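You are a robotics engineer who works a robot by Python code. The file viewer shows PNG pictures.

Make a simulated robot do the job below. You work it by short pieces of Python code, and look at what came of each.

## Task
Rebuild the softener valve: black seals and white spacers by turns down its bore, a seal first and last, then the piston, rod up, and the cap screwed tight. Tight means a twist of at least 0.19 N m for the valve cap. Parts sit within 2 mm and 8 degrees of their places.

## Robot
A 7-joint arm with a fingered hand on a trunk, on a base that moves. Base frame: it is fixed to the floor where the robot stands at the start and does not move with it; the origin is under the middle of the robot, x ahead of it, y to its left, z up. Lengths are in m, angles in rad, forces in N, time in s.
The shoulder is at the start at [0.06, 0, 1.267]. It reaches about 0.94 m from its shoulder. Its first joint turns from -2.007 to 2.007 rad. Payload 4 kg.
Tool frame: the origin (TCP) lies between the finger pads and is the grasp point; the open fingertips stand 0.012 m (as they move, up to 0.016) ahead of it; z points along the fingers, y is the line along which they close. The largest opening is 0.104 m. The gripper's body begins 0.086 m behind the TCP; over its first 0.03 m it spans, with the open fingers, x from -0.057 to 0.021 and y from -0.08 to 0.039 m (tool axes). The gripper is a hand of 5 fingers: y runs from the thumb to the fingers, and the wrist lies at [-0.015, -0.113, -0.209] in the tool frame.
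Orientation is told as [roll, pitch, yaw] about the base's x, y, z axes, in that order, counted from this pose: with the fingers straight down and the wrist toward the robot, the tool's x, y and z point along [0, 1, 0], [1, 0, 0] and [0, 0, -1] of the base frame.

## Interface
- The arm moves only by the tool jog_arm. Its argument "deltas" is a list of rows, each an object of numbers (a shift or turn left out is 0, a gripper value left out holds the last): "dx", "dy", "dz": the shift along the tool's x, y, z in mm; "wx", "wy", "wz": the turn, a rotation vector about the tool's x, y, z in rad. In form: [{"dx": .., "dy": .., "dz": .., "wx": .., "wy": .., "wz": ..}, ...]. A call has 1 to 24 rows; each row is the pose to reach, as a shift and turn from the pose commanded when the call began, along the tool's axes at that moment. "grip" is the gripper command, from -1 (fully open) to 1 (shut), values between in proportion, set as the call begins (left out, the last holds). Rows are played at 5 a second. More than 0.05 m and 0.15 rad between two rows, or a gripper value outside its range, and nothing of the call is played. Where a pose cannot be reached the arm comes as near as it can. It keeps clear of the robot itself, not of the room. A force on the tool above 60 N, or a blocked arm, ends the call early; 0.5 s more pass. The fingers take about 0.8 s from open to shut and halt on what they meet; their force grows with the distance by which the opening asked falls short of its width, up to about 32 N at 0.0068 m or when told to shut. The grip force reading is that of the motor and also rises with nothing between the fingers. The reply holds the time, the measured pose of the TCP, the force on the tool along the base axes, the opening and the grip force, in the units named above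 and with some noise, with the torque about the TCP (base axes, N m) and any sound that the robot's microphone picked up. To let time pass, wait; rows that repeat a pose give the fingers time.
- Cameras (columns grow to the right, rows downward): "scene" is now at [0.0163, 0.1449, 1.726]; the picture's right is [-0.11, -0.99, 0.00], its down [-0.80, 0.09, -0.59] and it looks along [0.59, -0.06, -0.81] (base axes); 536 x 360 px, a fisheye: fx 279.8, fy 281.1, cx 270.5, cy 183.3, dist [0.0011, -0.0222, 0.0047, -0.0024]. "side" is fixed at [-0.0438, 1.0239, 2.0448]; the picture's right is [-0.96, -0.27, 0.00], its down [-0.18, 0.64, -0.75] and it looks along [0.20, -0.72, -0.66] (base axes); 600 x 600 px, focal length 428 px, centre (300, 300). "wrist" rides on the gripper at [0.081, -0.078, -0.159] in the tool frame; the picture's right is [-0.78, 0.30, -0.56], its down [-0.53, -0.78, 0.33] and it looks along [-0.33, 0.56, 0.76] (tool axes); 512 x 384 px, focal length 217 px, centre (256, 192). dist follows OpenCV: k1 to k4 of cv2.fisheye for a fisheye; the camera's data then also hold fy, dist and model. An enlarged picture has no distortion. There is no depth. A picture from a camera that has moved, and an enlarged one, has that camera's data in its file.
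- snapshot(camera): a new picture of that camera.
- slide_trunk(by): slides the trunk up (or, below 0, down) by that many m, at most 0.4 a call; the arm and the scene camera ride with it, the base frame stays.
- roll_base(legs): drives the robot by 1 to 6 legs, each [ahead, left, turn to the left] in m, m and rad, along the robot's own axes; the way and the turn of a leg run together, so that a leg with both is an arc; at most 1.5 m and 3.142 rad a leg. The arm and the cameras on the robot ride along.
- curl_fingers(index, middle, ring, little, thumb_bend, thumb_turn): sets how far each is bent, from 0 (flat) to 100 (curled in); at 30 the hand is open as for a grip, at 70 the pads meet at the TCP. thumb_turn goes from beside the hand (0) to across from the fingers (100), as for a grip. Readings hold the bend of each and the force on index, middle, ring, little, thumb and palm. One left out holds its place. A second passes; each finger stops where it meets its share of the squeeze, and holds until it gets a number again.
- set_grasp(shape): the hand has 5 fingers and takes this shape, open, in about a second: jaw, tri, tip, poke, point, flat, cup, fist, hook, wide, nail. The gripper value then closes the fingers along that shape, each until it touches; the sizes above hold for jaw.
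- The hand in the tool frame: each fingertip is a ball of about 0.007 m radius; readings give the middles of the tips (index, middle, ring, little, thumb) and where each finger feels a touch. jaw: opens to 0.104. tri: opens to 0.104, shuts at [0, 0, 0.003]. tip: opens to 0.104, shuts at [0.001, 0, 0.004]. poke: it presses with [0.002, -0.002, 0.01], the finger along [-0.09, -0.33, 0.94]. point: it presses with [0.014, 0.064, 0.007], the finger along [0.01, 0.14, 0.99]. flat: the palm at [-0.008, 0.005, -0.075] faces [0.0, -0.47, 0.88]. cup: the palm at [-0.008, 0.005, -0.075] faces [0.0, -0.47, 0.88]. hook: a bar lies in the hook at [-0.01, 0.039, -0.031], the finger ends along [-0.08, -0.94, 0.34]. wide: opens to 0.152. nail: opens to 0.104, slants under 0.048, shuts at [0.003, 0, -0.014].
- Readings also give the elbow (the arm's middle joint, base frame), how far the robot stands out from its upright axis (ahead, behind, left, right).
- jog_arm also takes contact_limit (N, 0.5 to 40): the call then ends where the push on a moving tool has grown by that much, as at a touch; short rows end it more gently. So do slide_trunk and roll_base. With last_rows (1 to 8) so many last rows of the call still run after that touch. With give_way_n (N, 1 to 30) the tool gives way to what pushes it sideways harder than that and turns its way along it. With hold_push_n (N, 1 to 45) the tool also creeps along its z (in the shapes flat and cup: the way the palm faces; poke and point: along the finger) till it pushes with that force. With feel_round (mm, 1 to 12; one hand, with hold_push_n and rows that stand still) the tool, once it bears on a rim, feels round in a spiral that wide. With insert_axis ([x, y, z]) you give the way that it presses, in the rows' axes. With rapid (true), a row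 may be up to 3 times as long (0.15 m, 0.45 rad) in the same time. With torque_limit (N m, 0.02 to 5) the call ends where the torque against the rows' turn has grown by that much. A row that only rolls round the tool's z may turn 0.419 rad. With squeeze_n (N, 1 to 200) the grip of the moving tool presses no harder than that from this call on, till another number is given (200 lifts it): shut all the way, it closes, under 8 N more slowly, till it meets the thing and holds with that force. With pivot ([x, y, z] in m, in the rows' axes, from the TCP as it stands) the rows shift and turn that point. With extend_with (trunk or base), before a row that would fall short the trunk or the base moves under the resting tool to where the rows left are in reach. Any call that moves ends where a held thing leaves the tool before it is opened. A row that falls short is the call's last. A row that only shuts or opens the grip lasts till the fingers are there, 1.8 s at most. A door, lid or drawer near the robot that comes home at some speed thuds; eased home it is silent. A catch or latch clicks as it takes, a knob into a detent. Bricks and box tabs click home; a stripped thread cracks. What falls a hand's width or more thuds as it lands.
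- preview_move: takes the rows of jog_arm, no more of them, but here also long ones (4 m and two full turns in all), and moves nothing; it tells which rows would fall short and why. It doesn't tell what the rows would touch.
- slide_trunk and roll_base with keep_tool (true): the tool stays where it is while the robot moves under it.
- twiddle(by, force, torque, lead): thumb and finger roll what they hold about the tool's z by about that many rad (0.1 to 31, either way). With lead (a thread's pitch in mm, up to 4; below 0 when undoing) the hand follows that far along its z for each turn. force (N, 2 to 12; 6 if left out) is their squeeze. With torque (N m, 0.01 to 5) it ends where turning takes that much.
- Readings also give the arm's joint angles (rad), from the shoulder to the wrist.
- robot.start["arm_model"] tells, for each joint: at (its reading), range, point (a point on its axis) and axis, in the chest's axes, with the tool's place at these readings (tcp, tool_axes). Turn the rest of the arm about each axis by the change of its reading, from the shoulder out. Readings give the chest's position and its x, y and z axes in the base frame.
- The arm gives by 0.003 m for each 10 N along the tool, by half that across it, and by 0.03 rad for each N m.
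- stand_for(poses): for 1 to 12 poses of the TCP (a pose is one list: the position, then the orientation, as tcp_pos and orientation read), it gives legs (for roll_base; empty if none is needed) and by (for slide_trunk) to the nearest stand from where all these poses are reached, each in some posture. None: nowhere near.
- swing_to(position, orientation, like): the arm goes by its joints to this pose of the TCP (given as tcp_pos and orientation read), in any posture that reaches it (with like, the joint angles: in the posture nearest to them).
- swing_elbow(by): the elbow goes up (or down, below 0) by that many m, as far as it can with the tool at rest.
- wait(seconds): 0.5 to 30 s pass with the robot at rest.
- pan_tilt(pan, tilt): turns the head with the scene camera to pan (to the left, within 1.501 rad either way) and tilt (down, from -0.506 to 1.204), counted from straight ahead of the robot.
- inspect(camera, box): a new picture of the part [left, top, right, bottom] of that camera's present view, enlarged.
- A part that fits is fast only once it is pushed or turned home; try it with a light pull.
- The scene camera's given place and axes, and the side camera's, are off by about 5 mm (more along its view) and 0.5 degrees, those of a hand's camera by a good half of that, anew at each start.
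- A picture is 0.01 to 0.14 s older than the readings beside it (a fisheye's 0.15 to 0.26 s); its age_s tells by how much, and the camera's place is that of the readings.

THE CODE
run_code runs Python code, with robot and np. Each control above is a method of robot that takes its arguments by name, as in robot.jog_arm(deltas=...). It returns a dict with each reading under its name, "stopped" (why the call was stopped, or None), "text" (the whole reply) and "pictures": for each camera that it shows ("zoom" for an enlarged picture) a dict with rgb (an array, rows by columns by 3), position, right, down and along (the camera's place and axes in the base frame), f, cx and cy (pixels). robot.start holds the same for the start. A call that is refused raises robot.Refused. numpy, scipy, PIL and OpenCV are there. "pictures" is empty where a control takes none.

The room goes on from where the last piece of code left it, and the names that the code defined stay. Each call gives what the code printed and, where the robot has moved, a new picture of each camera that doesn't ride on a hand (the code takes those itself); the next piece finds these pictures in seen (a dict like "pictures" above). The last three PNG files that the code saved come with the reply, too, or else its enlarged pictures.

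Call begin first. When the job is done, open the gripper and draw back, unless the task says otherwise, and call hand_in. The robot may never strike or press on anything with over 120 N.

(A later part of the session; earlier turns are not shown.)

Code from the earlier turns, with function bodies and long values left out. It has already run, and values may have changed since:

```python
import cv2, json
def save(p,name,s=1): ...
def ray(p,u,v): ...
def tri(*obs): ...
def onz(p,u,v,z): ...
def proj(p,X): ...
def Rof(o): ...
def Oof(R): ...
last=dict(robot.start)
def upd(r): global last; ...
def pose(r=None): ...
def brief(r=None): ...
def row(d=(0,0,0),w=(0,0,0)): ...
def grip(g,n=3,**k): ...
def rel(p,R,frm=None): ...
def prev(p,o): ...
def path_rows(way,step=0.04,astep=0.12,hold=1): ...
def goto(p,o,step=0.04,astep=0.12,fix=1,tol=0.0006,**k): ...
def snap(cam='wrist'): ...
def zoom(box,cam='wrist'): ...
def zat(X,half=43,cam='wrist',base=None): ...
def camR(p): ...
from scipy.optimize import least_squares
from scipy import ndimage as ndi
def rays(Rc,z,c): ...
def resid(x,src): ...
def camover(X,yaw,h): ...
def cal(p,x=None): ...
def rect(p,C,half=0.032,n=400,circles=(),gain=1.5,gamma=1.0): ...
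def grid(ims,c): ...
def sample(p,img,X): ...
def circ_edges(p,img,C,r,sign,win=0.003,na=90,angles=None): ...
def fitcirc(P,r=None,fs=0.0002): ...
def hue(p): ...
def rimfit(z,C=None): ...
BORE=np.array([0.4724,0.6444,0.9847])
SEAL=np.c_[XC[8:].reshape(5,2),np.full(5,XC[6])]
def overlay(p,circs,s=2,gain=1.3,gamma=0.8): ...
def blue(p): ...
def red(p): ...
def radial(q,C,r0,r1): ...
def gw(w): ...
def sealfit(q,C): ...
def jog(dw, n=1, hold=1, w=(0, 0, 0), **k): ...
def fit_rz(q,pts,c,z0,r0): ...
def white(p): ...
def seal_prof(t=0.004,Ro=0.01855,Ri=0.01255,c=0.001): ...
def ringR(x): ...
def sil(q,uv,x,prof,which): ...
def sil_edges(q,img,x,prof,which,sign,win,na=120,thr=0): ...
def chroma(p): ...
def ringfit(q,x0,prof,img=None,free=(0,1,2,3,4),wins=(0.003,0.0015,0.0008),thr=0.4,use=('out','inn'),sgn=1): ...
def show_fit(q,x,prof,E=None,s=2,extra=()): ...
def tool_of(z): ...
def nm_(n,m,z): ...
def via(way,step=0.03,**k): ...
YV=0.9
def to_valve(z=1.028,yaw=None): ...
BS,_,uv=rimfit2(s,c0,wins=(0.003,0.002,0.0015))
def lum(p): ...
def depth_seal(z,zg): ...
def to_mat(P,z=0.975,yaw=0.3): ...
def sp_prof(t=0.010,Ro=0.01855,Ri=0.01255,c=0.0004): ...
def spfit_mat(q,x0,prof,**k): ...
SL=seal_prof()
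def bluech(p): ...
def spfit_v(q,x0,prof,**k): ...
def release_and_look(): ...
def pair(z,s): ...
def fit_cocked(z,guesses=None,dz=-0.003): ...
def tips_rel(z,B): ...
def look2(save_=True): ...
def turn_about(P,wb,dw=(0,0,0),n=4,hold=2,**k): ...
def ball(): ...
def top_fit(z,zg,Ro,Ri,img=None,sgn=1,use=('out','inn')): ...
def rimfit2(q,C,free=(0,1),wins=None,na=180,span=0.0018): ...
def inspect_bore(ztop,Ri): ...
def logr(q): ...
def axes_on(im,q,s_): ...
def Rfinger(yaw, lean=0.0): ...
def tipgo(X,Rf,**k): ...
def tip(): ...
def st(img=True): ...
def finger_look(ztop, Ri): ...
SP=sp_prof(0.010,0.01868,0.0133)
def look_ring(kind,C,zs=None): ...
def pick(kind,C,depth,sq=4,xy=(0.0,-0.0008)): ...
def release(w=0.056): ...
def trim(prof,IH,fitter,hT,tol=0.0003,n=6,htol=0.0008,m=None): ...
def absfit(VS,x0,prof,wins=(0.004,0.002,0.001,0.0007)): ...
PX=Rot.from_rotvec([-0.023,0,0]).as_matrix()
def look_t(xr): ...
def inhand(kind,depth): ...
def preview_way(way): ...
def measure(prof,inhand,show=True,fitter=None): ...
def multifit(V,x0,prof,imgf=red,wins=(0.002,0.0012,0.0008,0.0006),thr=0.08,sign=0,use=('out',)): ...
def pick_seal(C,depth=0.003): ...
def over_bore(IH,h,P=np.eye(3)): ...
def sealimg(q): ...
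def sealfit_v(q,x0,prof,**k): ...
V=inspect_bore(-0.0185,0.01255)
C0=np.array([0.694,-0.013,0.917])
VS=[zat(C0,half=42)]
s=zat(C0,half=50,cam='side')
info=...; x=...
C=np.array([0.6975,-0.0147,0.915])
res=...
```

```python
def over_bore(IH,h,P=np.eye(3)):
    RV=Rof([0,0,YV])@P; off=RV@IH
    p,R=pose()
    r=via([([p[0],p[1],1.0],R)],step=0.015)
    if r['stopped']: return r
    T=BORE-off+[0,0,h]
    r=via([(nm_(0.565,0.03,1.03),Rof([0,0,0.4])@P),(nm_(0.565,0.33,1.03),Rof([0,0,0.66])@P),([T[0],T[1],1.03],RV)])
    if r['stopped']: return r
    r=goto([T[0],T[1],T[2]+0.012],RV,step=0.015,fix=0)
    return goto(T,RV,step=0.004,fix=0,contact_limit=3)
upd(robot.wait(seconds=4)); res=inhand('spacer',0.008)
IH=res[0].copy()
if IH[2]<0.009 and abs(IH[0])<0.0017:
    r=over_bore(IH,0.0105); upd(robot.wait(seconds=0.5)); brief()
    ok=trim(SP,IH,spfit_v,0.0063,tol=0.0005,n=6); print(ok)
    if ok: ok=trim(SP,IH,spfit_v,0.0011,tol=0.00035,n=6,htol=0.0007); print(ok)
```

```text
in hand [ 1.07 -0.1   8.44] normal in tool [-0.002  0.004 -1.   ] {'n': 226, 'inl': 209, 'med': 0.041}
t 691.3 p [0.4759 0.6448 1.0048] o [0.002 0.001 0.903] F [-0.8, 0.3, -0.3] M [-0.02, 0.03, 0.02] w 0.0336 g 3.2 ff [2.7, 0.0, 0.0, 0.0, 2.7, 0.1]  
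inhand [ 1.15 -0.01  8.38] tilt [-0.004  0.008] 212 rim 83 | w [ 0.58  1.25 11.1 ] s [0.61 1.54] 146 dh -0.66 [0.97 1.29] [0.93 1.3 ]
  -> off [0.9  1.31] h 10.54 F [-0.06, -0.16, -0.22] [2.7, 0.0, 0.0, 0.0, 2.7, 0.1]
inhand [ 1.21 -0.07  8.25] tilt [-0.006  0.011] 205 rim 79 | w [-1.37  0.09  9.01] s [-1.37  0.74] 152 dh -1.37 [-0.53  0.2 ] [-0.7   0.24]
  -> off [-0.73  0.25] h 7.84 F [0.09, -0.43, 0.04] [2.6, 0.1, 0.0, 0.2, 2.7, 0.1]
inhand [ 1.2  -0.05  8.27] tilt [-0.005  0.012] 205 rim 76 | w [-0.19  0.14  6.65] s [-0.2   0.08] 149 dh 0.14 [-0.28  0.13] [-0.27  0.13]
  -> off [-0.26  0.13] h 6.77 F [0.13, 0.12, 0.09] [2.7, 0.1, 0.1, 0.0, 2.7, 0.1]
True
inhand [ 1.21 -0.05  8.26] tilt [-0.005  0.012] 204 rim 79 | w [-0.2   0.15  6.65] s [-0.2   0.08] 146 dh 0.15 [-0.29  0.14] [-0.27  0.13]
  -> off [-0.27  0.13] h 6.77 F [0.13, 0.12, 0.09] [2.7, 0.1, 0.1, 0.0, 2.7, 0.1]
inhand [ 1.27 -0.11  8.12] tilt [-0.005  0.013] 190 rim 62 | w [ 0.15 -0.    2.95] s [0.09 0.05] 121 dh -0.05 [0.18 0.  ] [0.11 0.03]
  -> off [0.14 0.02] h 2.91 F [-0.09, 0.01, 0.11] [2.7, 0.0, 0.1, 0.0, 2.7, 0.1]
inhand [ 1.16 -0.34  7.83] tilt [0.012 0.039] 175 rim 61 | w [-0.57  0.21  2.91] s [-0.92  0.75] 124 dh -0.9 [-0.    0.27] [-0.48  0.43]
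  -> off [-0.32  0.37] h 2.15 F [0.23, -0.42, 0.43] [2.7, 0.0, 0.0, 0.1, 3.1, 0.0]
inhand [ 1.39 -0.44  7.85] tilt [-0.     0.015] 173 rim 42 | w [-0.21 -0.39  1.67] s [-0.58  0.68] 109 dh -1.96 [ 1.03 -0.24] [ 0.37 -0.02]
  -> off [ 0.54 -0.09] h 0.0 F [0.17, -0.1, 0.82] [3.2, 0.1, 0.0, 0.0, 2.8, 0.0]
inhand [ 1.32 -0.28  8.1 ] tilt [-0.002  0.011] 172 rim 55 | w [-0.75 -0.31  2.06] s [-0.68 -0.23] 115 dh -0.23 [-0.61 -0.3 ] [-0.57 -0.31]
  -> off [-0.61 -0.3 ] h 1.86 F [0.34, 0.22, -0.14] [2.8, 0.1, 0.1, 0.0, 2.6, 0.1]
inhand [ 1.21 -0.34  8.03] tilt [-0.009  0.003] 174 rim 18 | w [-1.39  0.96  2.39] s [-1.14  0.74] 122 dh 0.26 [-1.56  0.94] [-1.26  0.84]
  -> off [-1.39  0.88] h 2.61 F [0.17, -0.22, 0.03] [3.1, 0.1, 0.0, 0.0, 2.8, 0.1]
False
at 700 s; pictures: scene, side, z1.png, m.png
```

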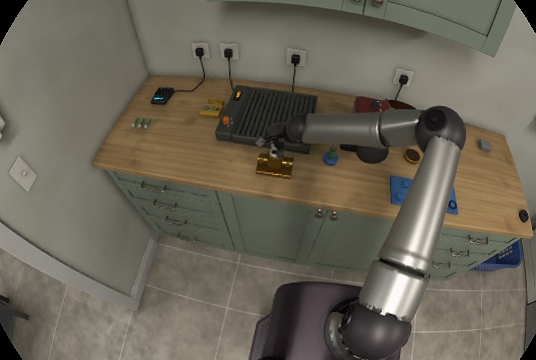

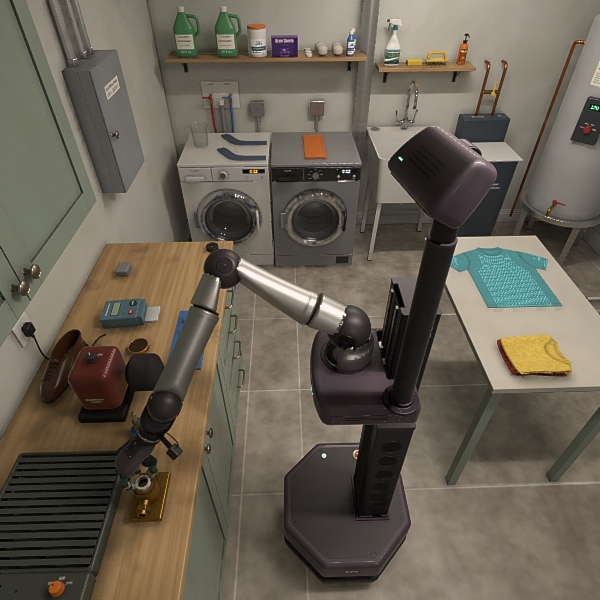

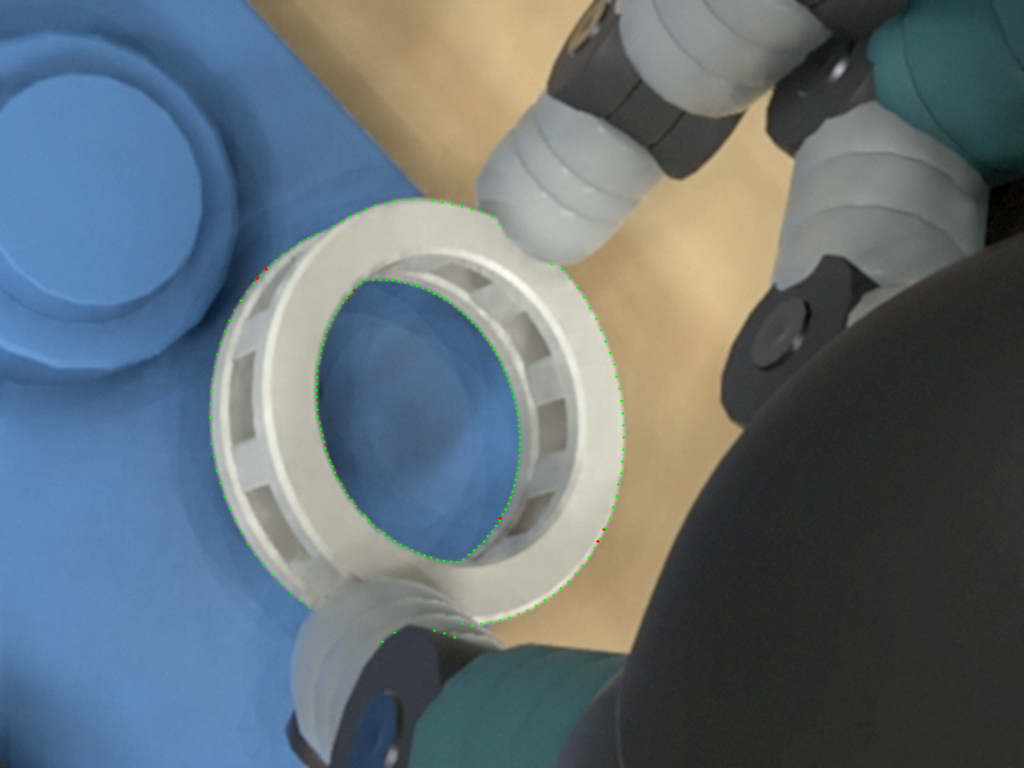

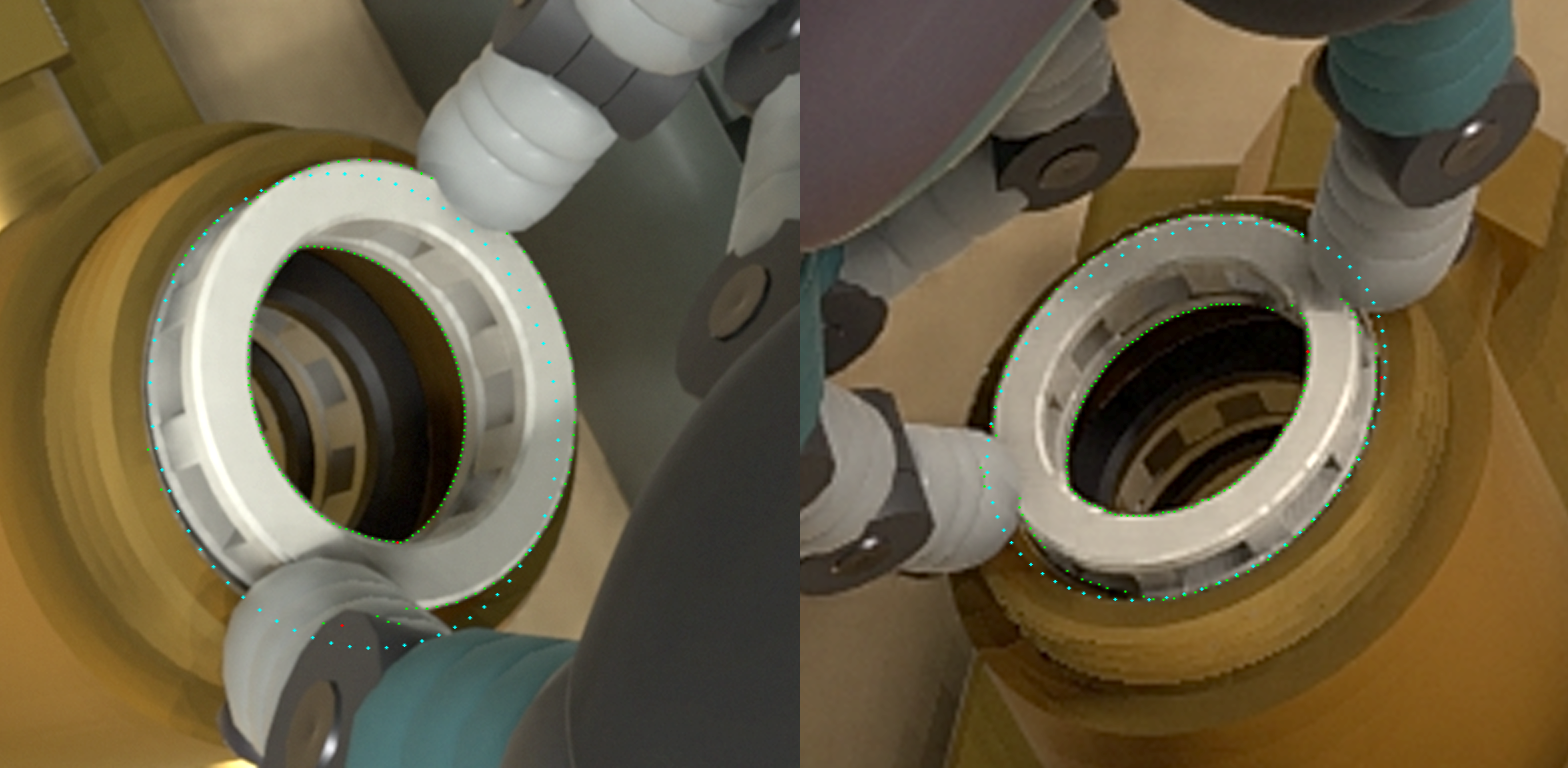

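```python
r=robot.wait(seconds=1.0); upd(r); print(r['text'])
import inspect
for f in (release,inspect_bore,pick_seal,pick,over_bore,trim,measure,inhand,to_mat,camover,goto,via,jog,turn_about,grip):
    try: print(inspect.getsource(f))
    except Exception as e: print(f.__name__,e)
```

```text
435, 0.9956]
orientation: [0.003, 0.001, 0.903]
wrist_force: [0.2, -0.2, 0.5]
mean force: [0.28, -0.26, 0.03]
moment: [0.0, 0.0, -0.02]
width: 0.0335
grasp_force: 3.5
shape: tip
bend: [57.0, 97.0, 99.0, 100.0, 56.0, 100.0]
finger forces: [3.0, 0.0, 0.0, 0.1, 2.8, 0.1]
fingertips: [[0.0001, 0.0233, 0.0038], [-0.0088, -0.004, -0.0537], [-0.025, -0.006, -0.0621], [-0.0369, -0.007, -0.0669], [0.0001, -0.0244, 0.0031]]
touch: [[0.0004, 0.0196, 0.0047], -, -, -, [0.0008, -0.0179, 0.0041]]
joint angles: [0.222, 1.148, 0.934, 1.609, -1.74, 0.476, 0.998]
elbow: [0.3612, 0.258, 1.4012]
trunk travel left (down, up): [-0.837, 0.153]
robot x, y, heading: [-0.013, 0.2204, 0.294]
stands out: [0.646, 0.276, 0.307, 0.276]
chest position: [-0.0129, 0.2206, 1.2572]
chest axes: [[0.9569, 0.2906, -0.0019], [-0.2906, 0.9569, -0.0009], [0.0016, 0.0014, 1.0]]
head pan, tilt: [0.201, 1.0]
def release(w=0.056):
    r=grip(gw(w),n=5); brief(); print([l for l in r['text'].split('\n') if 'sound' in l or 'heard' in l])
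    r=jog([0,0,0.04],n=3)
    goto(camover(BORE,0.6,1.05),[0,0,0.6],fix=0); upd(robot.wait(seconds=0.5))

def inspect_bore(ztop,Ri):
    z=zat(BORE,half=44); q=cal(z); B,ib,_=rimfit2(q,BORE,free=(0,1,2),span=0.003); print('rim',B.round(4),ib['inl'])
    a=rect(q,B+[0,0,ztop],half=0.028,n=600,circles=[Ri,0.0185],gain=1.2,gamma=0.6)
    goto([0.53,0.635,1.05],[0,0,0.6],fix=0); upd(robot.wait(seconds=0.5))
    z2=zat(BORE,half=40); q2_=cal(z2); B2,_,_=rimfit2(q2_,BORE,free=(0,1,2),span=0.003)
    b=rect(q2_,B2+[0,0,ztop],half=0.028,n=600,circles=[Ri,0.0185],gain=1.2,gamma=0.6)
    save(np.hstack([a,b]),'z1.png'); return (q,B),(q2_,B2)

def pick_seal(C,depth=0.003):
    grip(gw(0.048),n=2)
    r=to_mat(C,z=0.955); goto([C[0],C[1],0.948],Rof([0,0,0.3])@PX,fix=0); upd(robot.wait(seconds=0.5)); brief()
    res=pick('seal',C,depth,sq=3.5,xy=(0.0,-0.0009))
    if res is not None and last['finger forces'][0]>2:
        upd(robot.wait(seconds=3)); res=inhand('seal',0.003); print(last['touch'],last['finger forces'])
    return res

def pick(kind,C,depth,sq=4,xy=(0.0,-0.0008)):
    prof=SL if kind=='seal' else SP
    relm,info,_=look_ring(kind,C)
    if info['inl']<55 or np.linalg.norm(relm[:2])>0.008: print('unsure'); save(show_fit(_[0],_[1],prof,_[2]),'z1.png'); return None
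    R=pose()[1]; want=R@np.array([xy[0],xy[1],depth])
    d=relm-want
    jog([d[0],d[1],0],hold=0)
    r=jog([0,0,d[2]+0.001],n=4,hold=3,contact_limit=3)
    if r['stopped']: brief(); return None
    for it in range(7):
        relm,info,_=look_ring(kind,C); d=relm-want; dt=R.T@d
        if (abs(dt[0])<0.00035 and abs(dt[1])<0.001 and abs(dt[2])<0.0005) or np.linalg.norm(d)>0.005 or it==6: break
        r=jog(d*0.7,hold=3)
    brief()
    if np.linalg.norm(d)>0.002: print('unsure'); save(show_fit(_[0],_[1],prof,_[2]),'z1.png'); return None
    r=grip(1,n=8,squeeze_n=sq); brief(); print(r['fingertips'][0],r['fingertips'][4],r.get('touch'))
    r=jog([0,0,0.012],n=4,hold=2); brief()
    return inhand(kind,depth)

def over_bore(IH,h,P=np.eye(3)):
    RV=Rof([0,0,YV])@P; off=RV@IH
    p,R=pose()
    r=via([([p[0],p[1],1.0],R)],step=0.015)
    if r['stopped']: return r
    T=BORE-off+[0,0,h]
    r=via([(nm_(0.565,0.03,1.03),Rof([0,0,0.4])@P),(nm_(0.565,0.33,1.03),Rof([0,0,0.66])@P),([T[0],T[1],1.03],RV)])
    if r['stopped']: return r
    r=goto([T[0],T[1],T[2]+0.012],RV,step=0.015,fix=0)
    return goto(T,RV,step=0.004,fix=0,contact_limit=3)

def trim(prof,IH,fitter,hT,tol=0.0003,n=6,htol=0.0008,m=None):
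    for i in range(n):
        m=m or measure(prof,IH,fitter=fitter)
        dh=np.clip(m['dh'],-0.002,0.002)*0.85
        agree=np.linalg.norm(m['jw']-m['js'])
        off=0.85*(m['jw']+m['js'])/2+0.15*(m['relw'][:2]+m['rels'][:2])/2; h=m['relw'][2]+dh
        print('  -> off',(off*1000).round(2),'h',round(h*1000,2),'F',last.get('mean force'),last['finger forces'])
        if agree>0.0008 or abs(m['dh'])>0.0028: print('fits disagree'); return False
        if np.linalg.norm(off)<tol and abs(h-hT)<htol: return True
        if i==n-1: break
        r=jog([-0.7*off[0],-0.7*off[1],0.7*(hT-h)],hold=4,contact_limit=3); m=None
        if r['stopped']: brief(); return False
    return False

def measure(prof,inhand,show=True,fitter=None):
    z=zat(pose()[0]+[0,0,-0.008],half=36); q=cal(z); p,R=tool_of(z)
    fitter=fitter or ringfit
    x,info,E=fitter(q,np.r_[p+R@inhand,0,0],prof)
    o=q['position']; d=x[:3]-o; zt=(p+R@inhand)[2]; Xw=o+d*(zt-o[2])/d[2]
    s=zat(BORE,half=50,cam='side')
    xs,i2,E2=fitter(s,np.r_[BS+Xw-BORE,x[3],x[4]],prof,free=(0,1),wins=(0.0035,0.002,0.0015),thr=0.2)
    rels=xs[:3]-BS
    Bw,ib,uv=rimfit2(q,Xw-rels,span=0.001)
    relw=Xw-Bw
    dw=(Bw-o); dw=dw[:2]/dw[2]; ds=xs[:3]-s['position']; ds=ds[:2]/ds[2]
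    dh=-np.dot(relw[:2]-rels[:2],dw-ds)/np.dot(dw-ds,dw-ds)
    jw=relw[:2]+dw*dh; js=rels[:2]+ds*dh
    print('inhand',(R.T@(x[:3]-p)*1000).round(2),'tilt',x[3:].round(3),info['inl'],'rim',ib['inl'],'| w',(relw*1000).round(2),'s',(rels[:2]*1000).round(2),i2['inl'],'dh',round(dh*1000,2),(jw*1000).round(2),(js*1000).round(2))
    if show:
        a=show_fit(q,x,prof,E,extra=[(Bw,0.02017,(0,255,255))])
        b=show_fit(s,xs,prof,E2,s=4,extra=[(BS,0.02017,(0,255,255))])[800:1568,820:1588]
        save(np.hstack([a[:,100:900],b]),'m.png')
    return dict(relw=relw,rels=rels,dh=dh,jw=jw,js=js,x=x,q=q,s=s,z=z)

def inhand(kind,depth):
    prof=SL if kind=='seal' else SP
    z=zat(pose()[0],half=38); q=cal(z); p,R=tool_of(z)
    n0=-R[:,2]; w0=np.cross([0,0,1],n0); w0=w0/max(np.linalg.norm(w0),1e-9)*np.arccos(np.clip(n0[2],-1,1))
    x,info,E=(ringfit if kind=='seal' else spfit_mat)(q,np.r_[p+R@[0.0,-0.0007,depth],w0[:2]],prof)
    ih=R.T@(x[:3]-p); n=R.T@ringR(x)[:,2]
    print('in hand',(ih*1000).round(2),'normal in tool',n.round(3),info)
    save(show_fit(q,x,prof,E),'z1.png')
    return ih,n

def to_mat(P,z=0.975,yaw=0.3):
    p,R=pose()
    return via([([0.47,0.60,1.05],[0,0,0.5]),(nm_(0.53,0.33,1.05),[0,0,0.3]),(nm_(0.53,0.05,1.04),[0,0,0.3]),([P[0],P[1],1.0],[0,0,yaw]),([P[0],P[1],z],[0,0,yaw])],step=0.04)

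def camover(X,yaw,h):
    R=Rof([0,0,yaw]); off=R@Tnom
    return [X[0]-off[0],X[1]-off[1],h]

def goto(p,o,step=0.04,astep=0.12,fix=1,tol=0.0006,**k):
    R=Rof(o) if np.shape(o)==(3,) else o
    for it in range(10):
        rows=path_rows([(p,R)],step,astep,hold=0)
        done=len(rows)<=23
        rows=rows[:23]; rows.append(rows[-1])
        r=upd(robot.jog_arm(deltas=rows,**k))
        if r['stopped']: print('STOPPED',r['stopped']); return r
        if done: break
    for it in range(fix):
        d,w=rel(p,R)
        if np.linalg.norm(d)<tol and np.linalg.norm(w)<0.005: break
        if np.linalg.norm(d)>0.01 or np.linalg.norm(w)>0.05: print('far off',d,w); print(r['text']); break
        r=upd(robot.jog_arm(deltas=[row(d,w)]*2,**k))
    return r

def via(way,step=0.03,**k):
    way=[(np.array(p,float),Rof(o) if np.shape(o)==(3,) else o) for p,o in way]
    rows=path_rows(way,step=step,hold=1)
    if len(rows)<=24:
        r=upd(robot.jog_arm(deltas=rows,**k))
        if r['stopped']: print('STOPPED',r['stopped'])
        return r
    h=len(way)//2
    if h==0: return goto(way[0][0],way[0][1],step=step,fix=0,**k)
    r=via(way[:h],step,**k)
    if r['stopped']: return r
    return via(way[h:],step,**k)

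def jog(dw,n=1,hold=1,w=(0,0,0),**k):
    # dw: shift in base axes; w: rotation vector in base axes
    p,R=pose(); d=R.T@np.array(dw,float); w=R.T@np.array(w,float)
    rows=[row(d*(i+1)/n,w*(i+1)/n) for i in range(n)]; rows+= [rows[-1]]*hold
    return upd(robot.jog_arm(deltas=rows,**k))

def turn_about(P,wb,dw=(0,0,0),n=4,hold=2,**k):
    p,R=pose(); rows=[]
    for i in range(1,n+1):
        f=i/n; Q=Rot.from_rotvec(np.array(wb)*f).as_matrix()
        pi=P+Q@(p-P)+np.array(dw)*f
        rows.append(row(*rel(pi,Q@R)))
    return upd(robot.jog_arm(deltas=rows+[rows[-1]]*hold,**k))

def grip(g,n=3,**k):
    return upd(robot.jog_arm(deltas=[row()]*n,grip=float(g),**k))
at 701 s; pictures: scene, side
```

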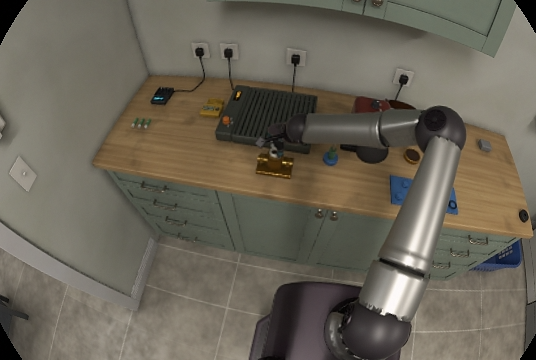

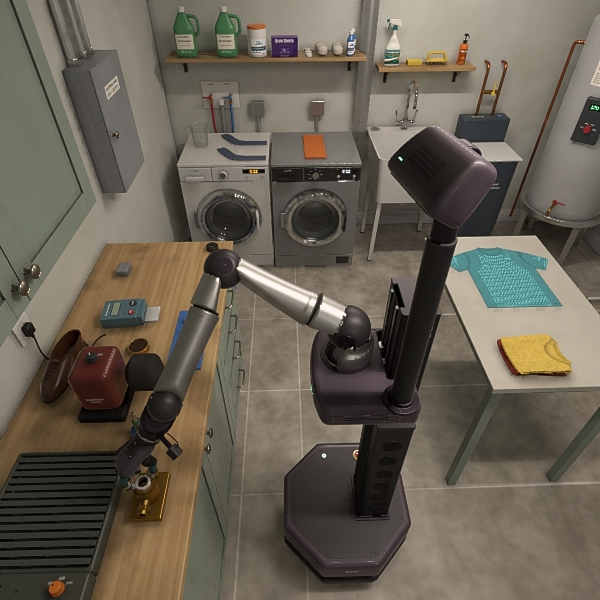

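```python
release(); V=inspect_bore(-0.0085,0.0135)
```

```text
t 702.7 p [0.473  0.6436 0.9955] o [0.003 0.001 0.903] F [0.5, 0.1, 0.3] M [0.0, 0.01, 0.02] w 0.0568 g 0.1 ff [0.0, 0.0, 0.0, 0.0, 0.1, 0.1]  
[]
rim [0.4725 0.6433 0.9858] 336
at 707 s; pictures: scene, side, z1.png
```

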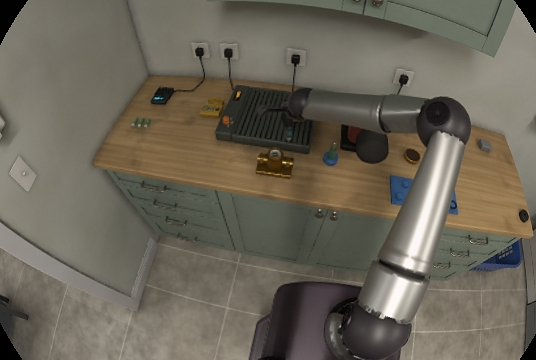

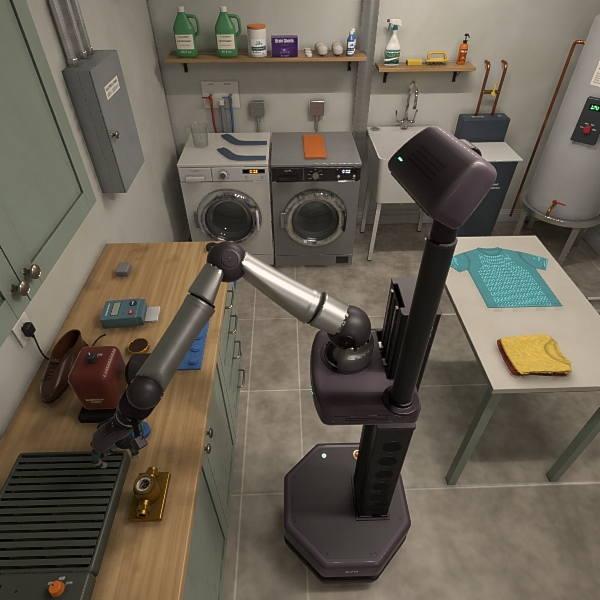

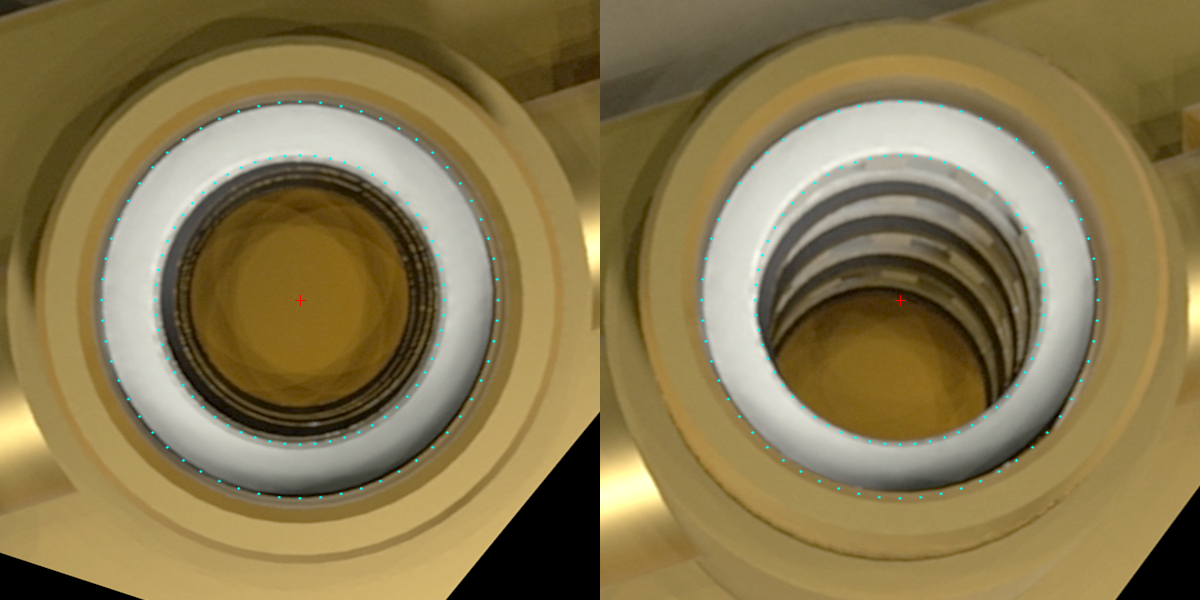

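```python
res=pick_seal(np.r_[SEAL[4][:2],0.920]); print(res)
```

```text
t 715.4 p [ 0.6378 -0.0254  0.9495] o [ 0.    -0.022  0.303] F [-0.4, 0.5, -0.2] M [-0.01, -0.01, -0.01] w 0.0474 g 0.1 ff [0.0, 0.0, 0.0, 0.1, 0.0, 0.1]  
 ring [ 0.636  -0.0273  0.9201] {'n': 113, 'inl': 101, 'med': 0.047} dz pic/arm/size [-28.5 -29.5 -28.4] in tool [-1.33 -2.14 28.77]
 ring [ 0.6351 -0.0277  0.9207] {'n': 120, 'inl': 104, 'med': 0.046} dz pic/arm/size [-3.1 -4.1 -2.5] in tool [ 0.25 -1.39  3.21]
t 717.9 p [ 0.6384 -0.0258  0.9241] o [ 0.    -0.022  0.303] F [0.2, -0.3, -0.7] M [0.01, 0.02, 0.04] w 0.0474 g 0.1 ff [0.0, 0.0, 0.1, 0.0, 0.0, 0.0]  
t 720.5 p [ 0.6384 -0.0258  0.9242] o [ 0.    -0.022  0.303] F [0.3, -0.4, -0.2] M [-0.02, 0.0, -0.03] w 0.0293 g 3.1 ff [3.9, 0.1, 0.0, 0.0, 3.6, 0.0]  
[-0.0004, 0.0219, 0.0044] [0.0008, -0.0259, 0.0031] [[0.0009, 0.0165, 0.0036], None, None, None, [-0.0005, -0.0189, 0.0026]]
t 721.9 p [ 0.6385 -0.0283  0.9348] o [ 0.    -0.022  0.303] F [0.7, -0.3, -0.3] M [-0.04, 0.02, 0.0] w 0.0293 g 3.6 ff [3.7, 0.0, 0.0, 0.0, 3.7, 0.1]  
in hand [ 0.01 -2.09  3.34] normal in tool [ 0.001  0.018 -1.   ] {'n': 214, 'inl': 184, 'med': 0.049}
in hand [-0.01 -2.07  3.38] normal in tool [ 0.002  0.017 -1.   ] {'n': 214, 'inl': 186, 'med': 0.046}
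[[-0.0003, 0.0154, 0.0042], None, None, None, [0.0004, -0.0186, 0.0027]] [3.8, 0.1, 0.1, 0.0, 3.7, 0.1]
(array([-0.    , -0.0021,  0.0034]), array([ 0.0015,  0.0172, -0.9999]))
at 725 s; pictures: scene, side, z1.png
```

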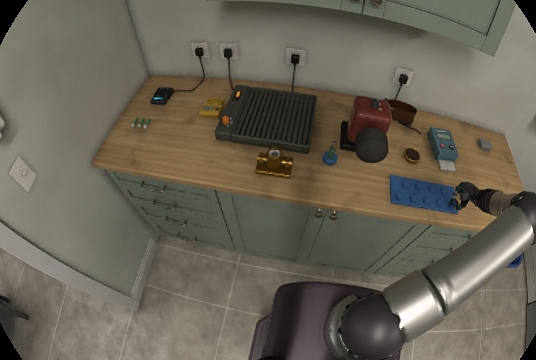

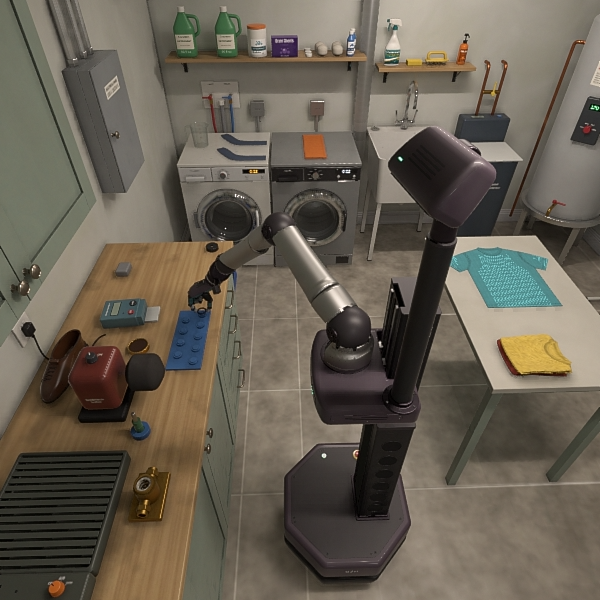

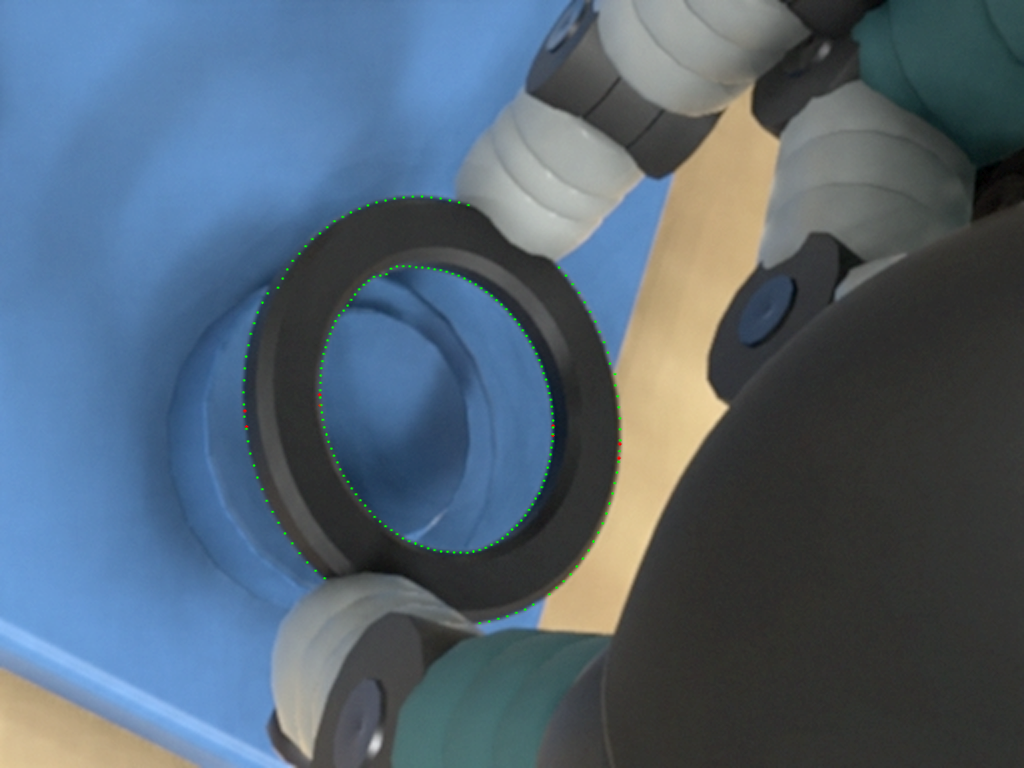

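```python
IH=res[0].copy(); IH[2]+=0.0004
r=over_bore(IH,0.012,PX); brief()
ok=trim(SL,IH,sealfit_v,0.0074,tol=0.00027,n=9); print(ok)
```

```text
t 735.4 p [0.473  0.6463 1.0007] o [ 0.001 -0.028  0.898] F [0.5, 0.0, 0.2] M [0.0, -0.02, 0.01] w 0.0293 g 3.7 ff [3.6, 0.0, 0.0, 0.0, 3.6, 0.1]  
inhand [ 0.13 -2.18  2.9 ] tilt [-0.002  0.001] 166 rim 27 | w [-1.89 -0.95 11.18] s [-0.73  0.68] 97 dh -4.09 [ 0.77 -0.62] [ 1.27 -0.8 ]
  -> off [ 0.67 -0.62] h 9.48 F None [3.6, 0.0, 0.0, 0.0, 3.6, 0.1]
fits disagree
False
at 735 s; pictures: scene, side, m.png
```

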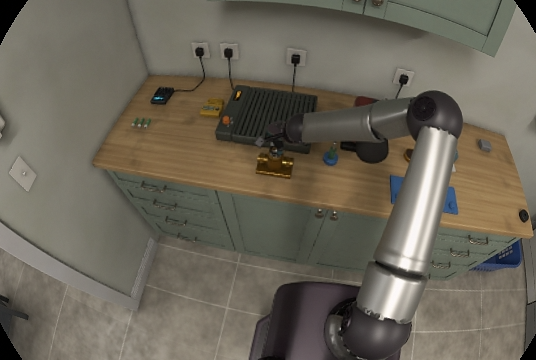

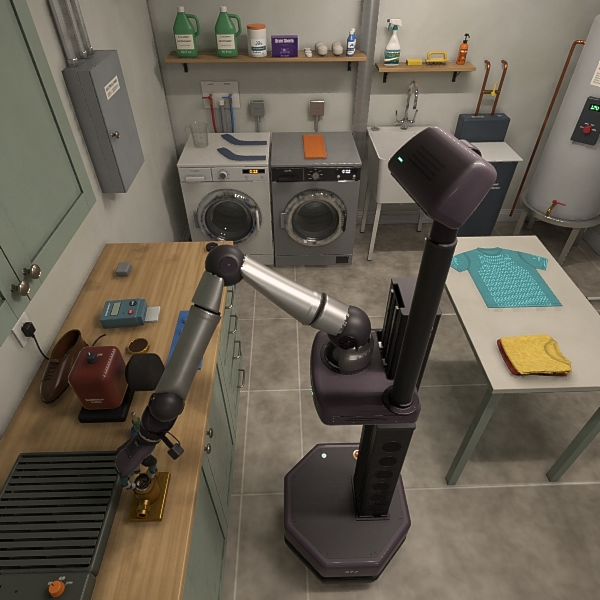

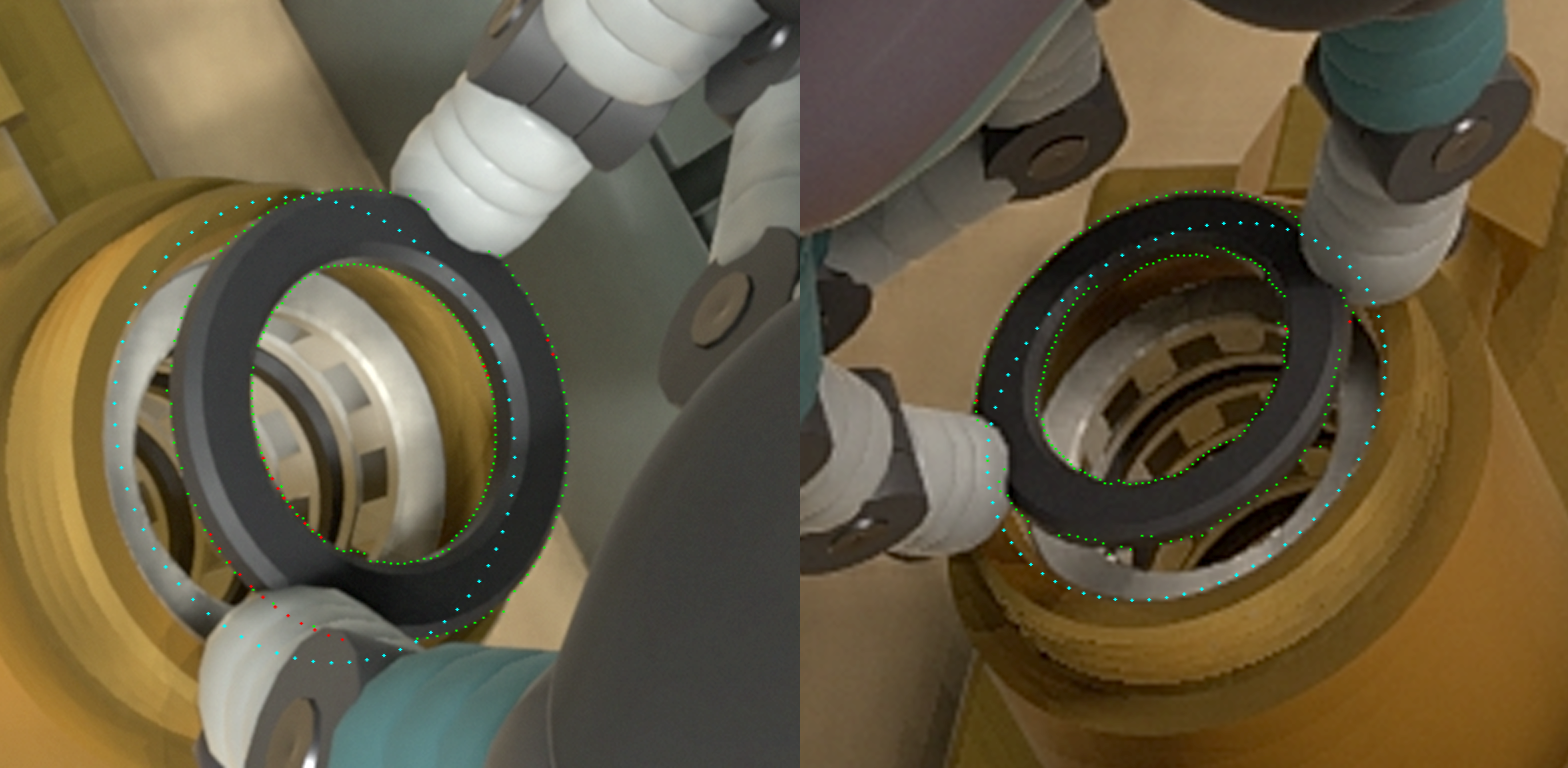

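```python
z=zat(pose()[0]+[0,0,-0.008],half=40); q=cal(z)
Bw,ib,uv=rimfit2(q,BORE,span=0.003); print(Bw,ib)
```

```text
[0.4724 0.6452 0.9847] {'n': 49, 'inl': 27, 'med': 0.132, 'b': [0.441, -0.064]}
at 735 s; pictures: 1315_zoom.png
```

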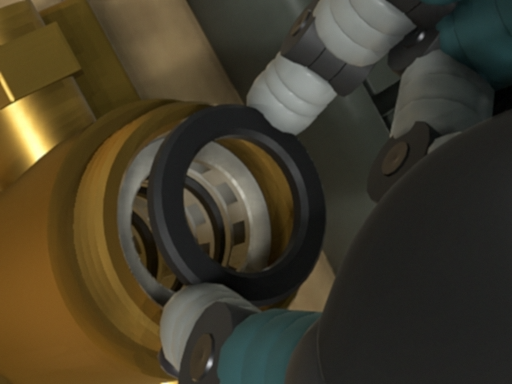

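```python
s=zat(BORE,half=50,cam='side')
a=rect(q,BORE,half=0.03,n=750,circles=[0.02017,0.02285],gain=1.4,gamma=0.8)
b=rect(s,BS,half=0.03,n=750,circles=[0.02017,0.02285],gain=1.6,gamma=0.8)
save(np.hstack([a,b]),'z1.png')
save(overlay(q,[(BORE,0.02017,(0,255,255)),(BORE,0.02285,(255,0,255))],s=3),'z2.png')
```

```text
at 735 s; pictures: z1.png, z2.png
```

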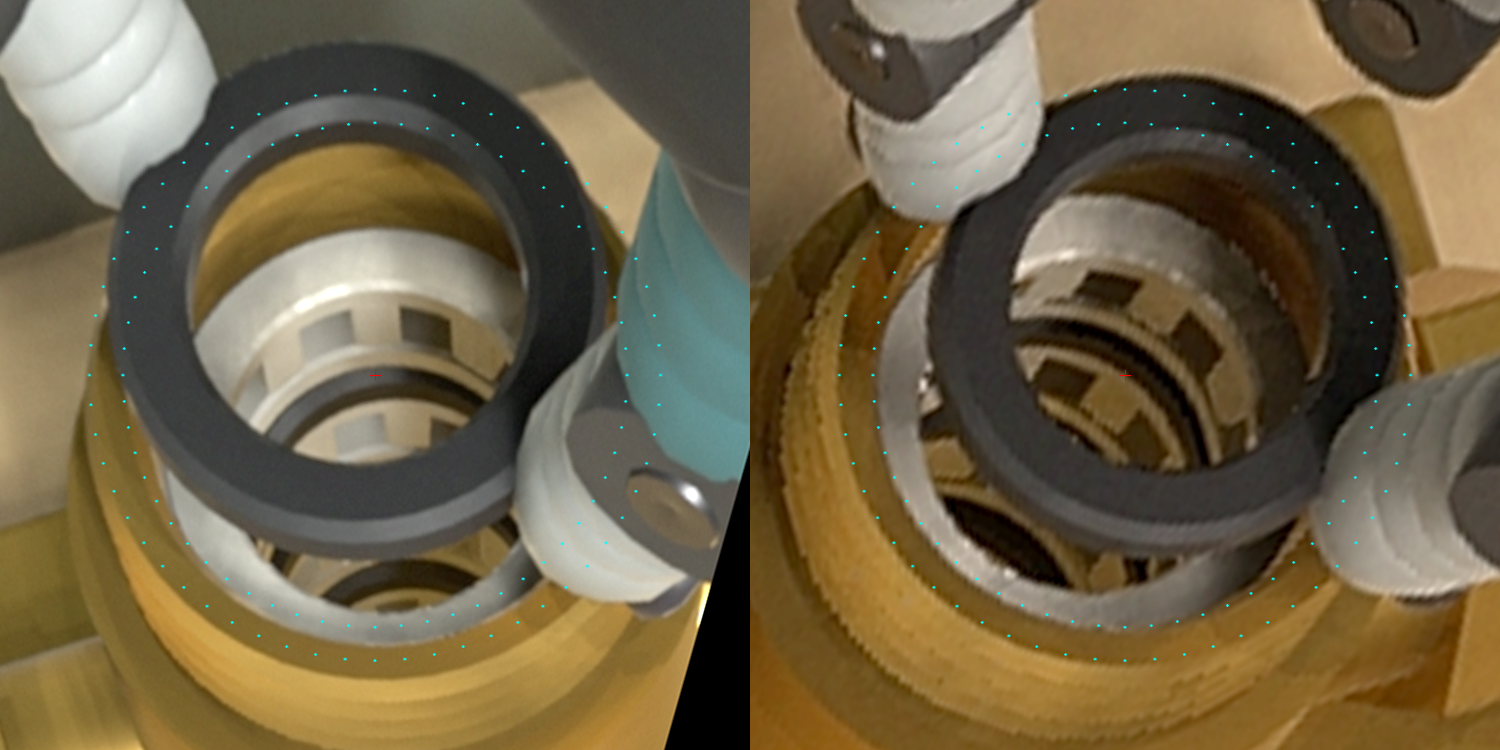

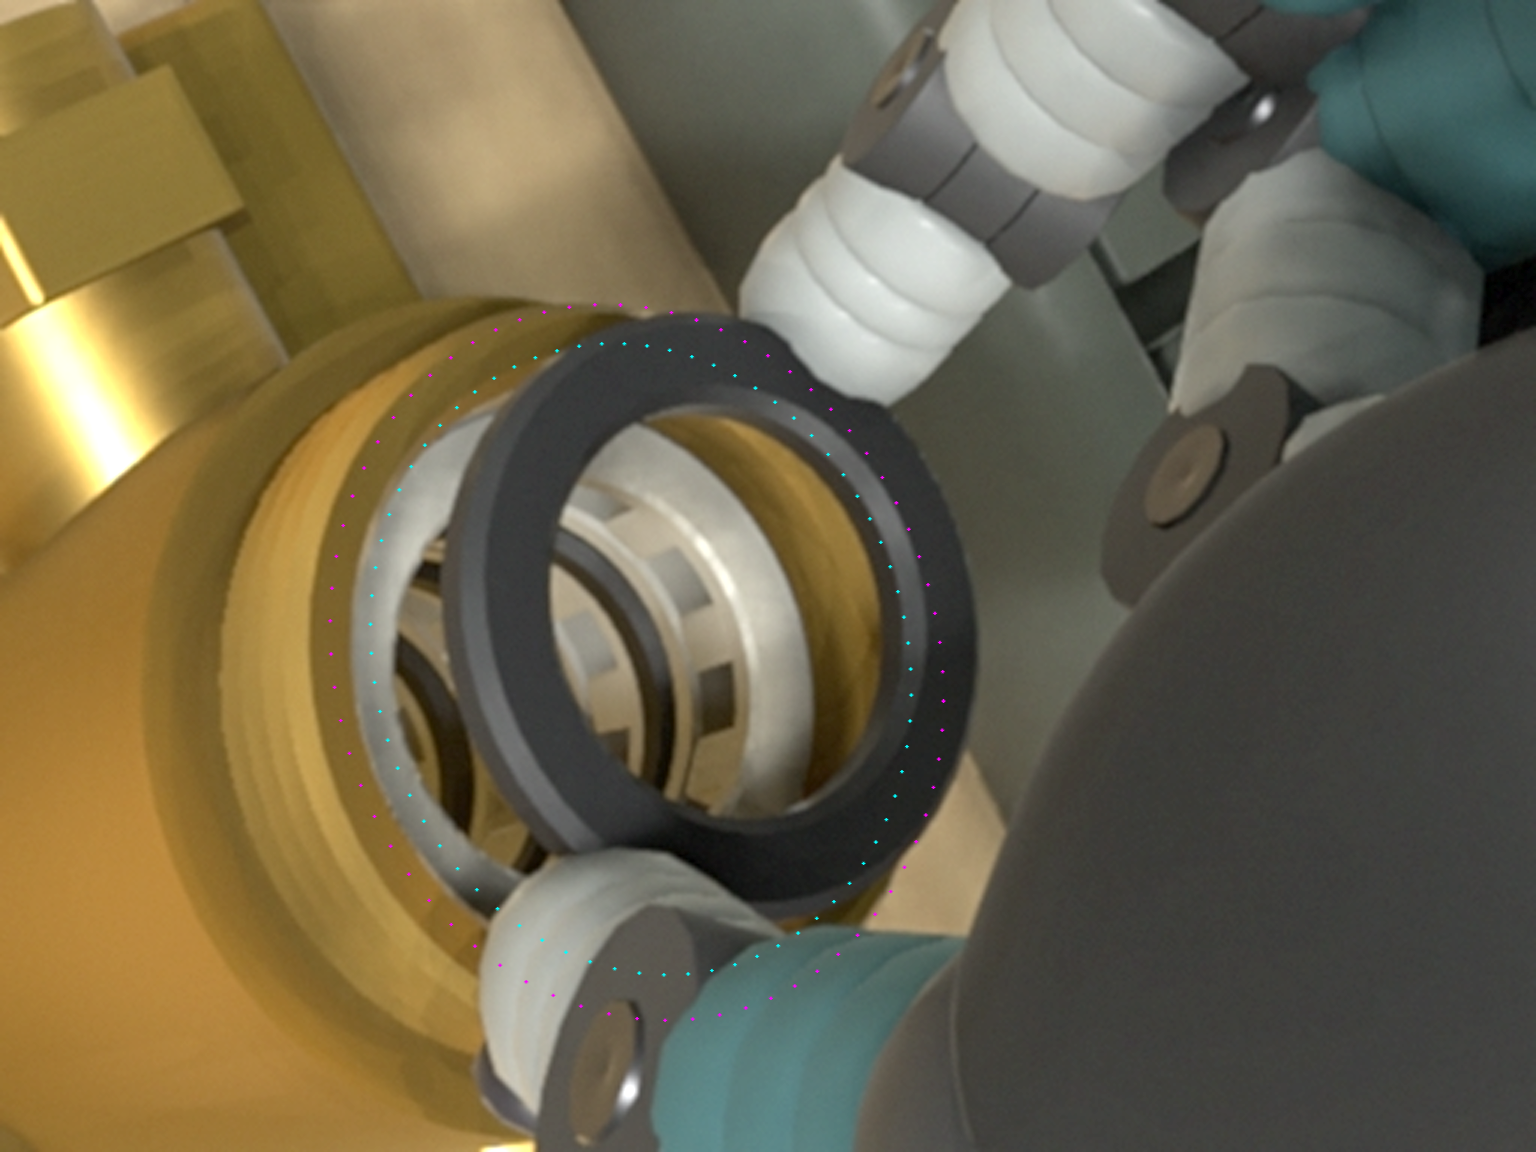

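```python
rimfit2_old=rimfit2
def rimfit3(q,C,free=(0,1),wins=(0.0018,0.001,0.0006),span=None):
    C=np.array(C,float); free=list(free)
    a=ndi.gaussian_filter(q['rgb'].astype(float),(0.8,0.8,0))
    bg=a[...,2]/(a[...,1]+3); brass=((bg<0.55)&(a[...,0]>25)).astype(float)
    hh=hue(q); o=q['position']; a0=np.arctan2(*(o-C)[1::-1])
    for win in wins:
        D=[];RR=[];UV=[]
        for r,img,sg,ro,thr,ang in [(0.02017,np.log(a[...,2]+10),-1,0.0008,0.01,a0+np.radians(np.arange(-36,37,2))),(0.02285,hh,-1,-0.0008,0.0004,a0+np.radians(np.arange(-80,81,2)))]:
            P,g=circ_edges(q,img,C,r,sg,win=win,angles=ang)
            e=P-C; e/=np.linalg.norm(e,axis=1)[:,None]
            ok=(sample(q,brass,P+e*ro)>0.9)&(g>thr)
            if r>0.022: ok&=sample(q,brass,P-e*ro*0.6)>0.9
            uv=proj(q,P[ok]); UV.append(uv); D.append(rays(camR(q),q,uv)); RR.append(np.full(len(uv),r))
        d=np.vstack(D); RR=np.concatenate(RR)
        def f(y):
            c=C.copy(); c[free]=y
            return (np.linalg.norm(o[:2]+d[:,:2]*((c[2]-o[2])/d[:,2])[:,None]-c[:2],axis=1)-RR)*1000
        s=least_squares(f,C[free],loss='cauchy',f_scale=max(0.08,win*100),x_scale=0.001); C[free]=s.x
    inl=np.abs(s.fun)<0.15
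    return C,dict(n=len(s.fun),inl=int(inl.sum()),med=round(float(np.median(np.abs(s.fun))),3),b=[round(float(np.median(s.fun[RR==r])),3) if (RR==r).any() else None for r in (0.02017,0.02285)]),np.vstack(UV)
Bw,ib,uv=rimfit3(q,BORE); print(Bw,ib)
rimfit2=rimfit3
m=measure(SL,IH,fitter=sealfit_v)
```

```text
[0.4708 0.6437 0.9847] {'n': 61, 'inl': 40, 'med': 0.101, 'b': [0.004, -0.243]}
inhand [ 0.14 -2.18  2.87] tilt [-0.005  0.001] 155 rim 43 | w [-0.25  1.02 11.18] s [-0.74  0.65] 101 dh 1.12 [-0.97  0.94] [-1.29  1.06]
at 735 s; pictures: m.png
```

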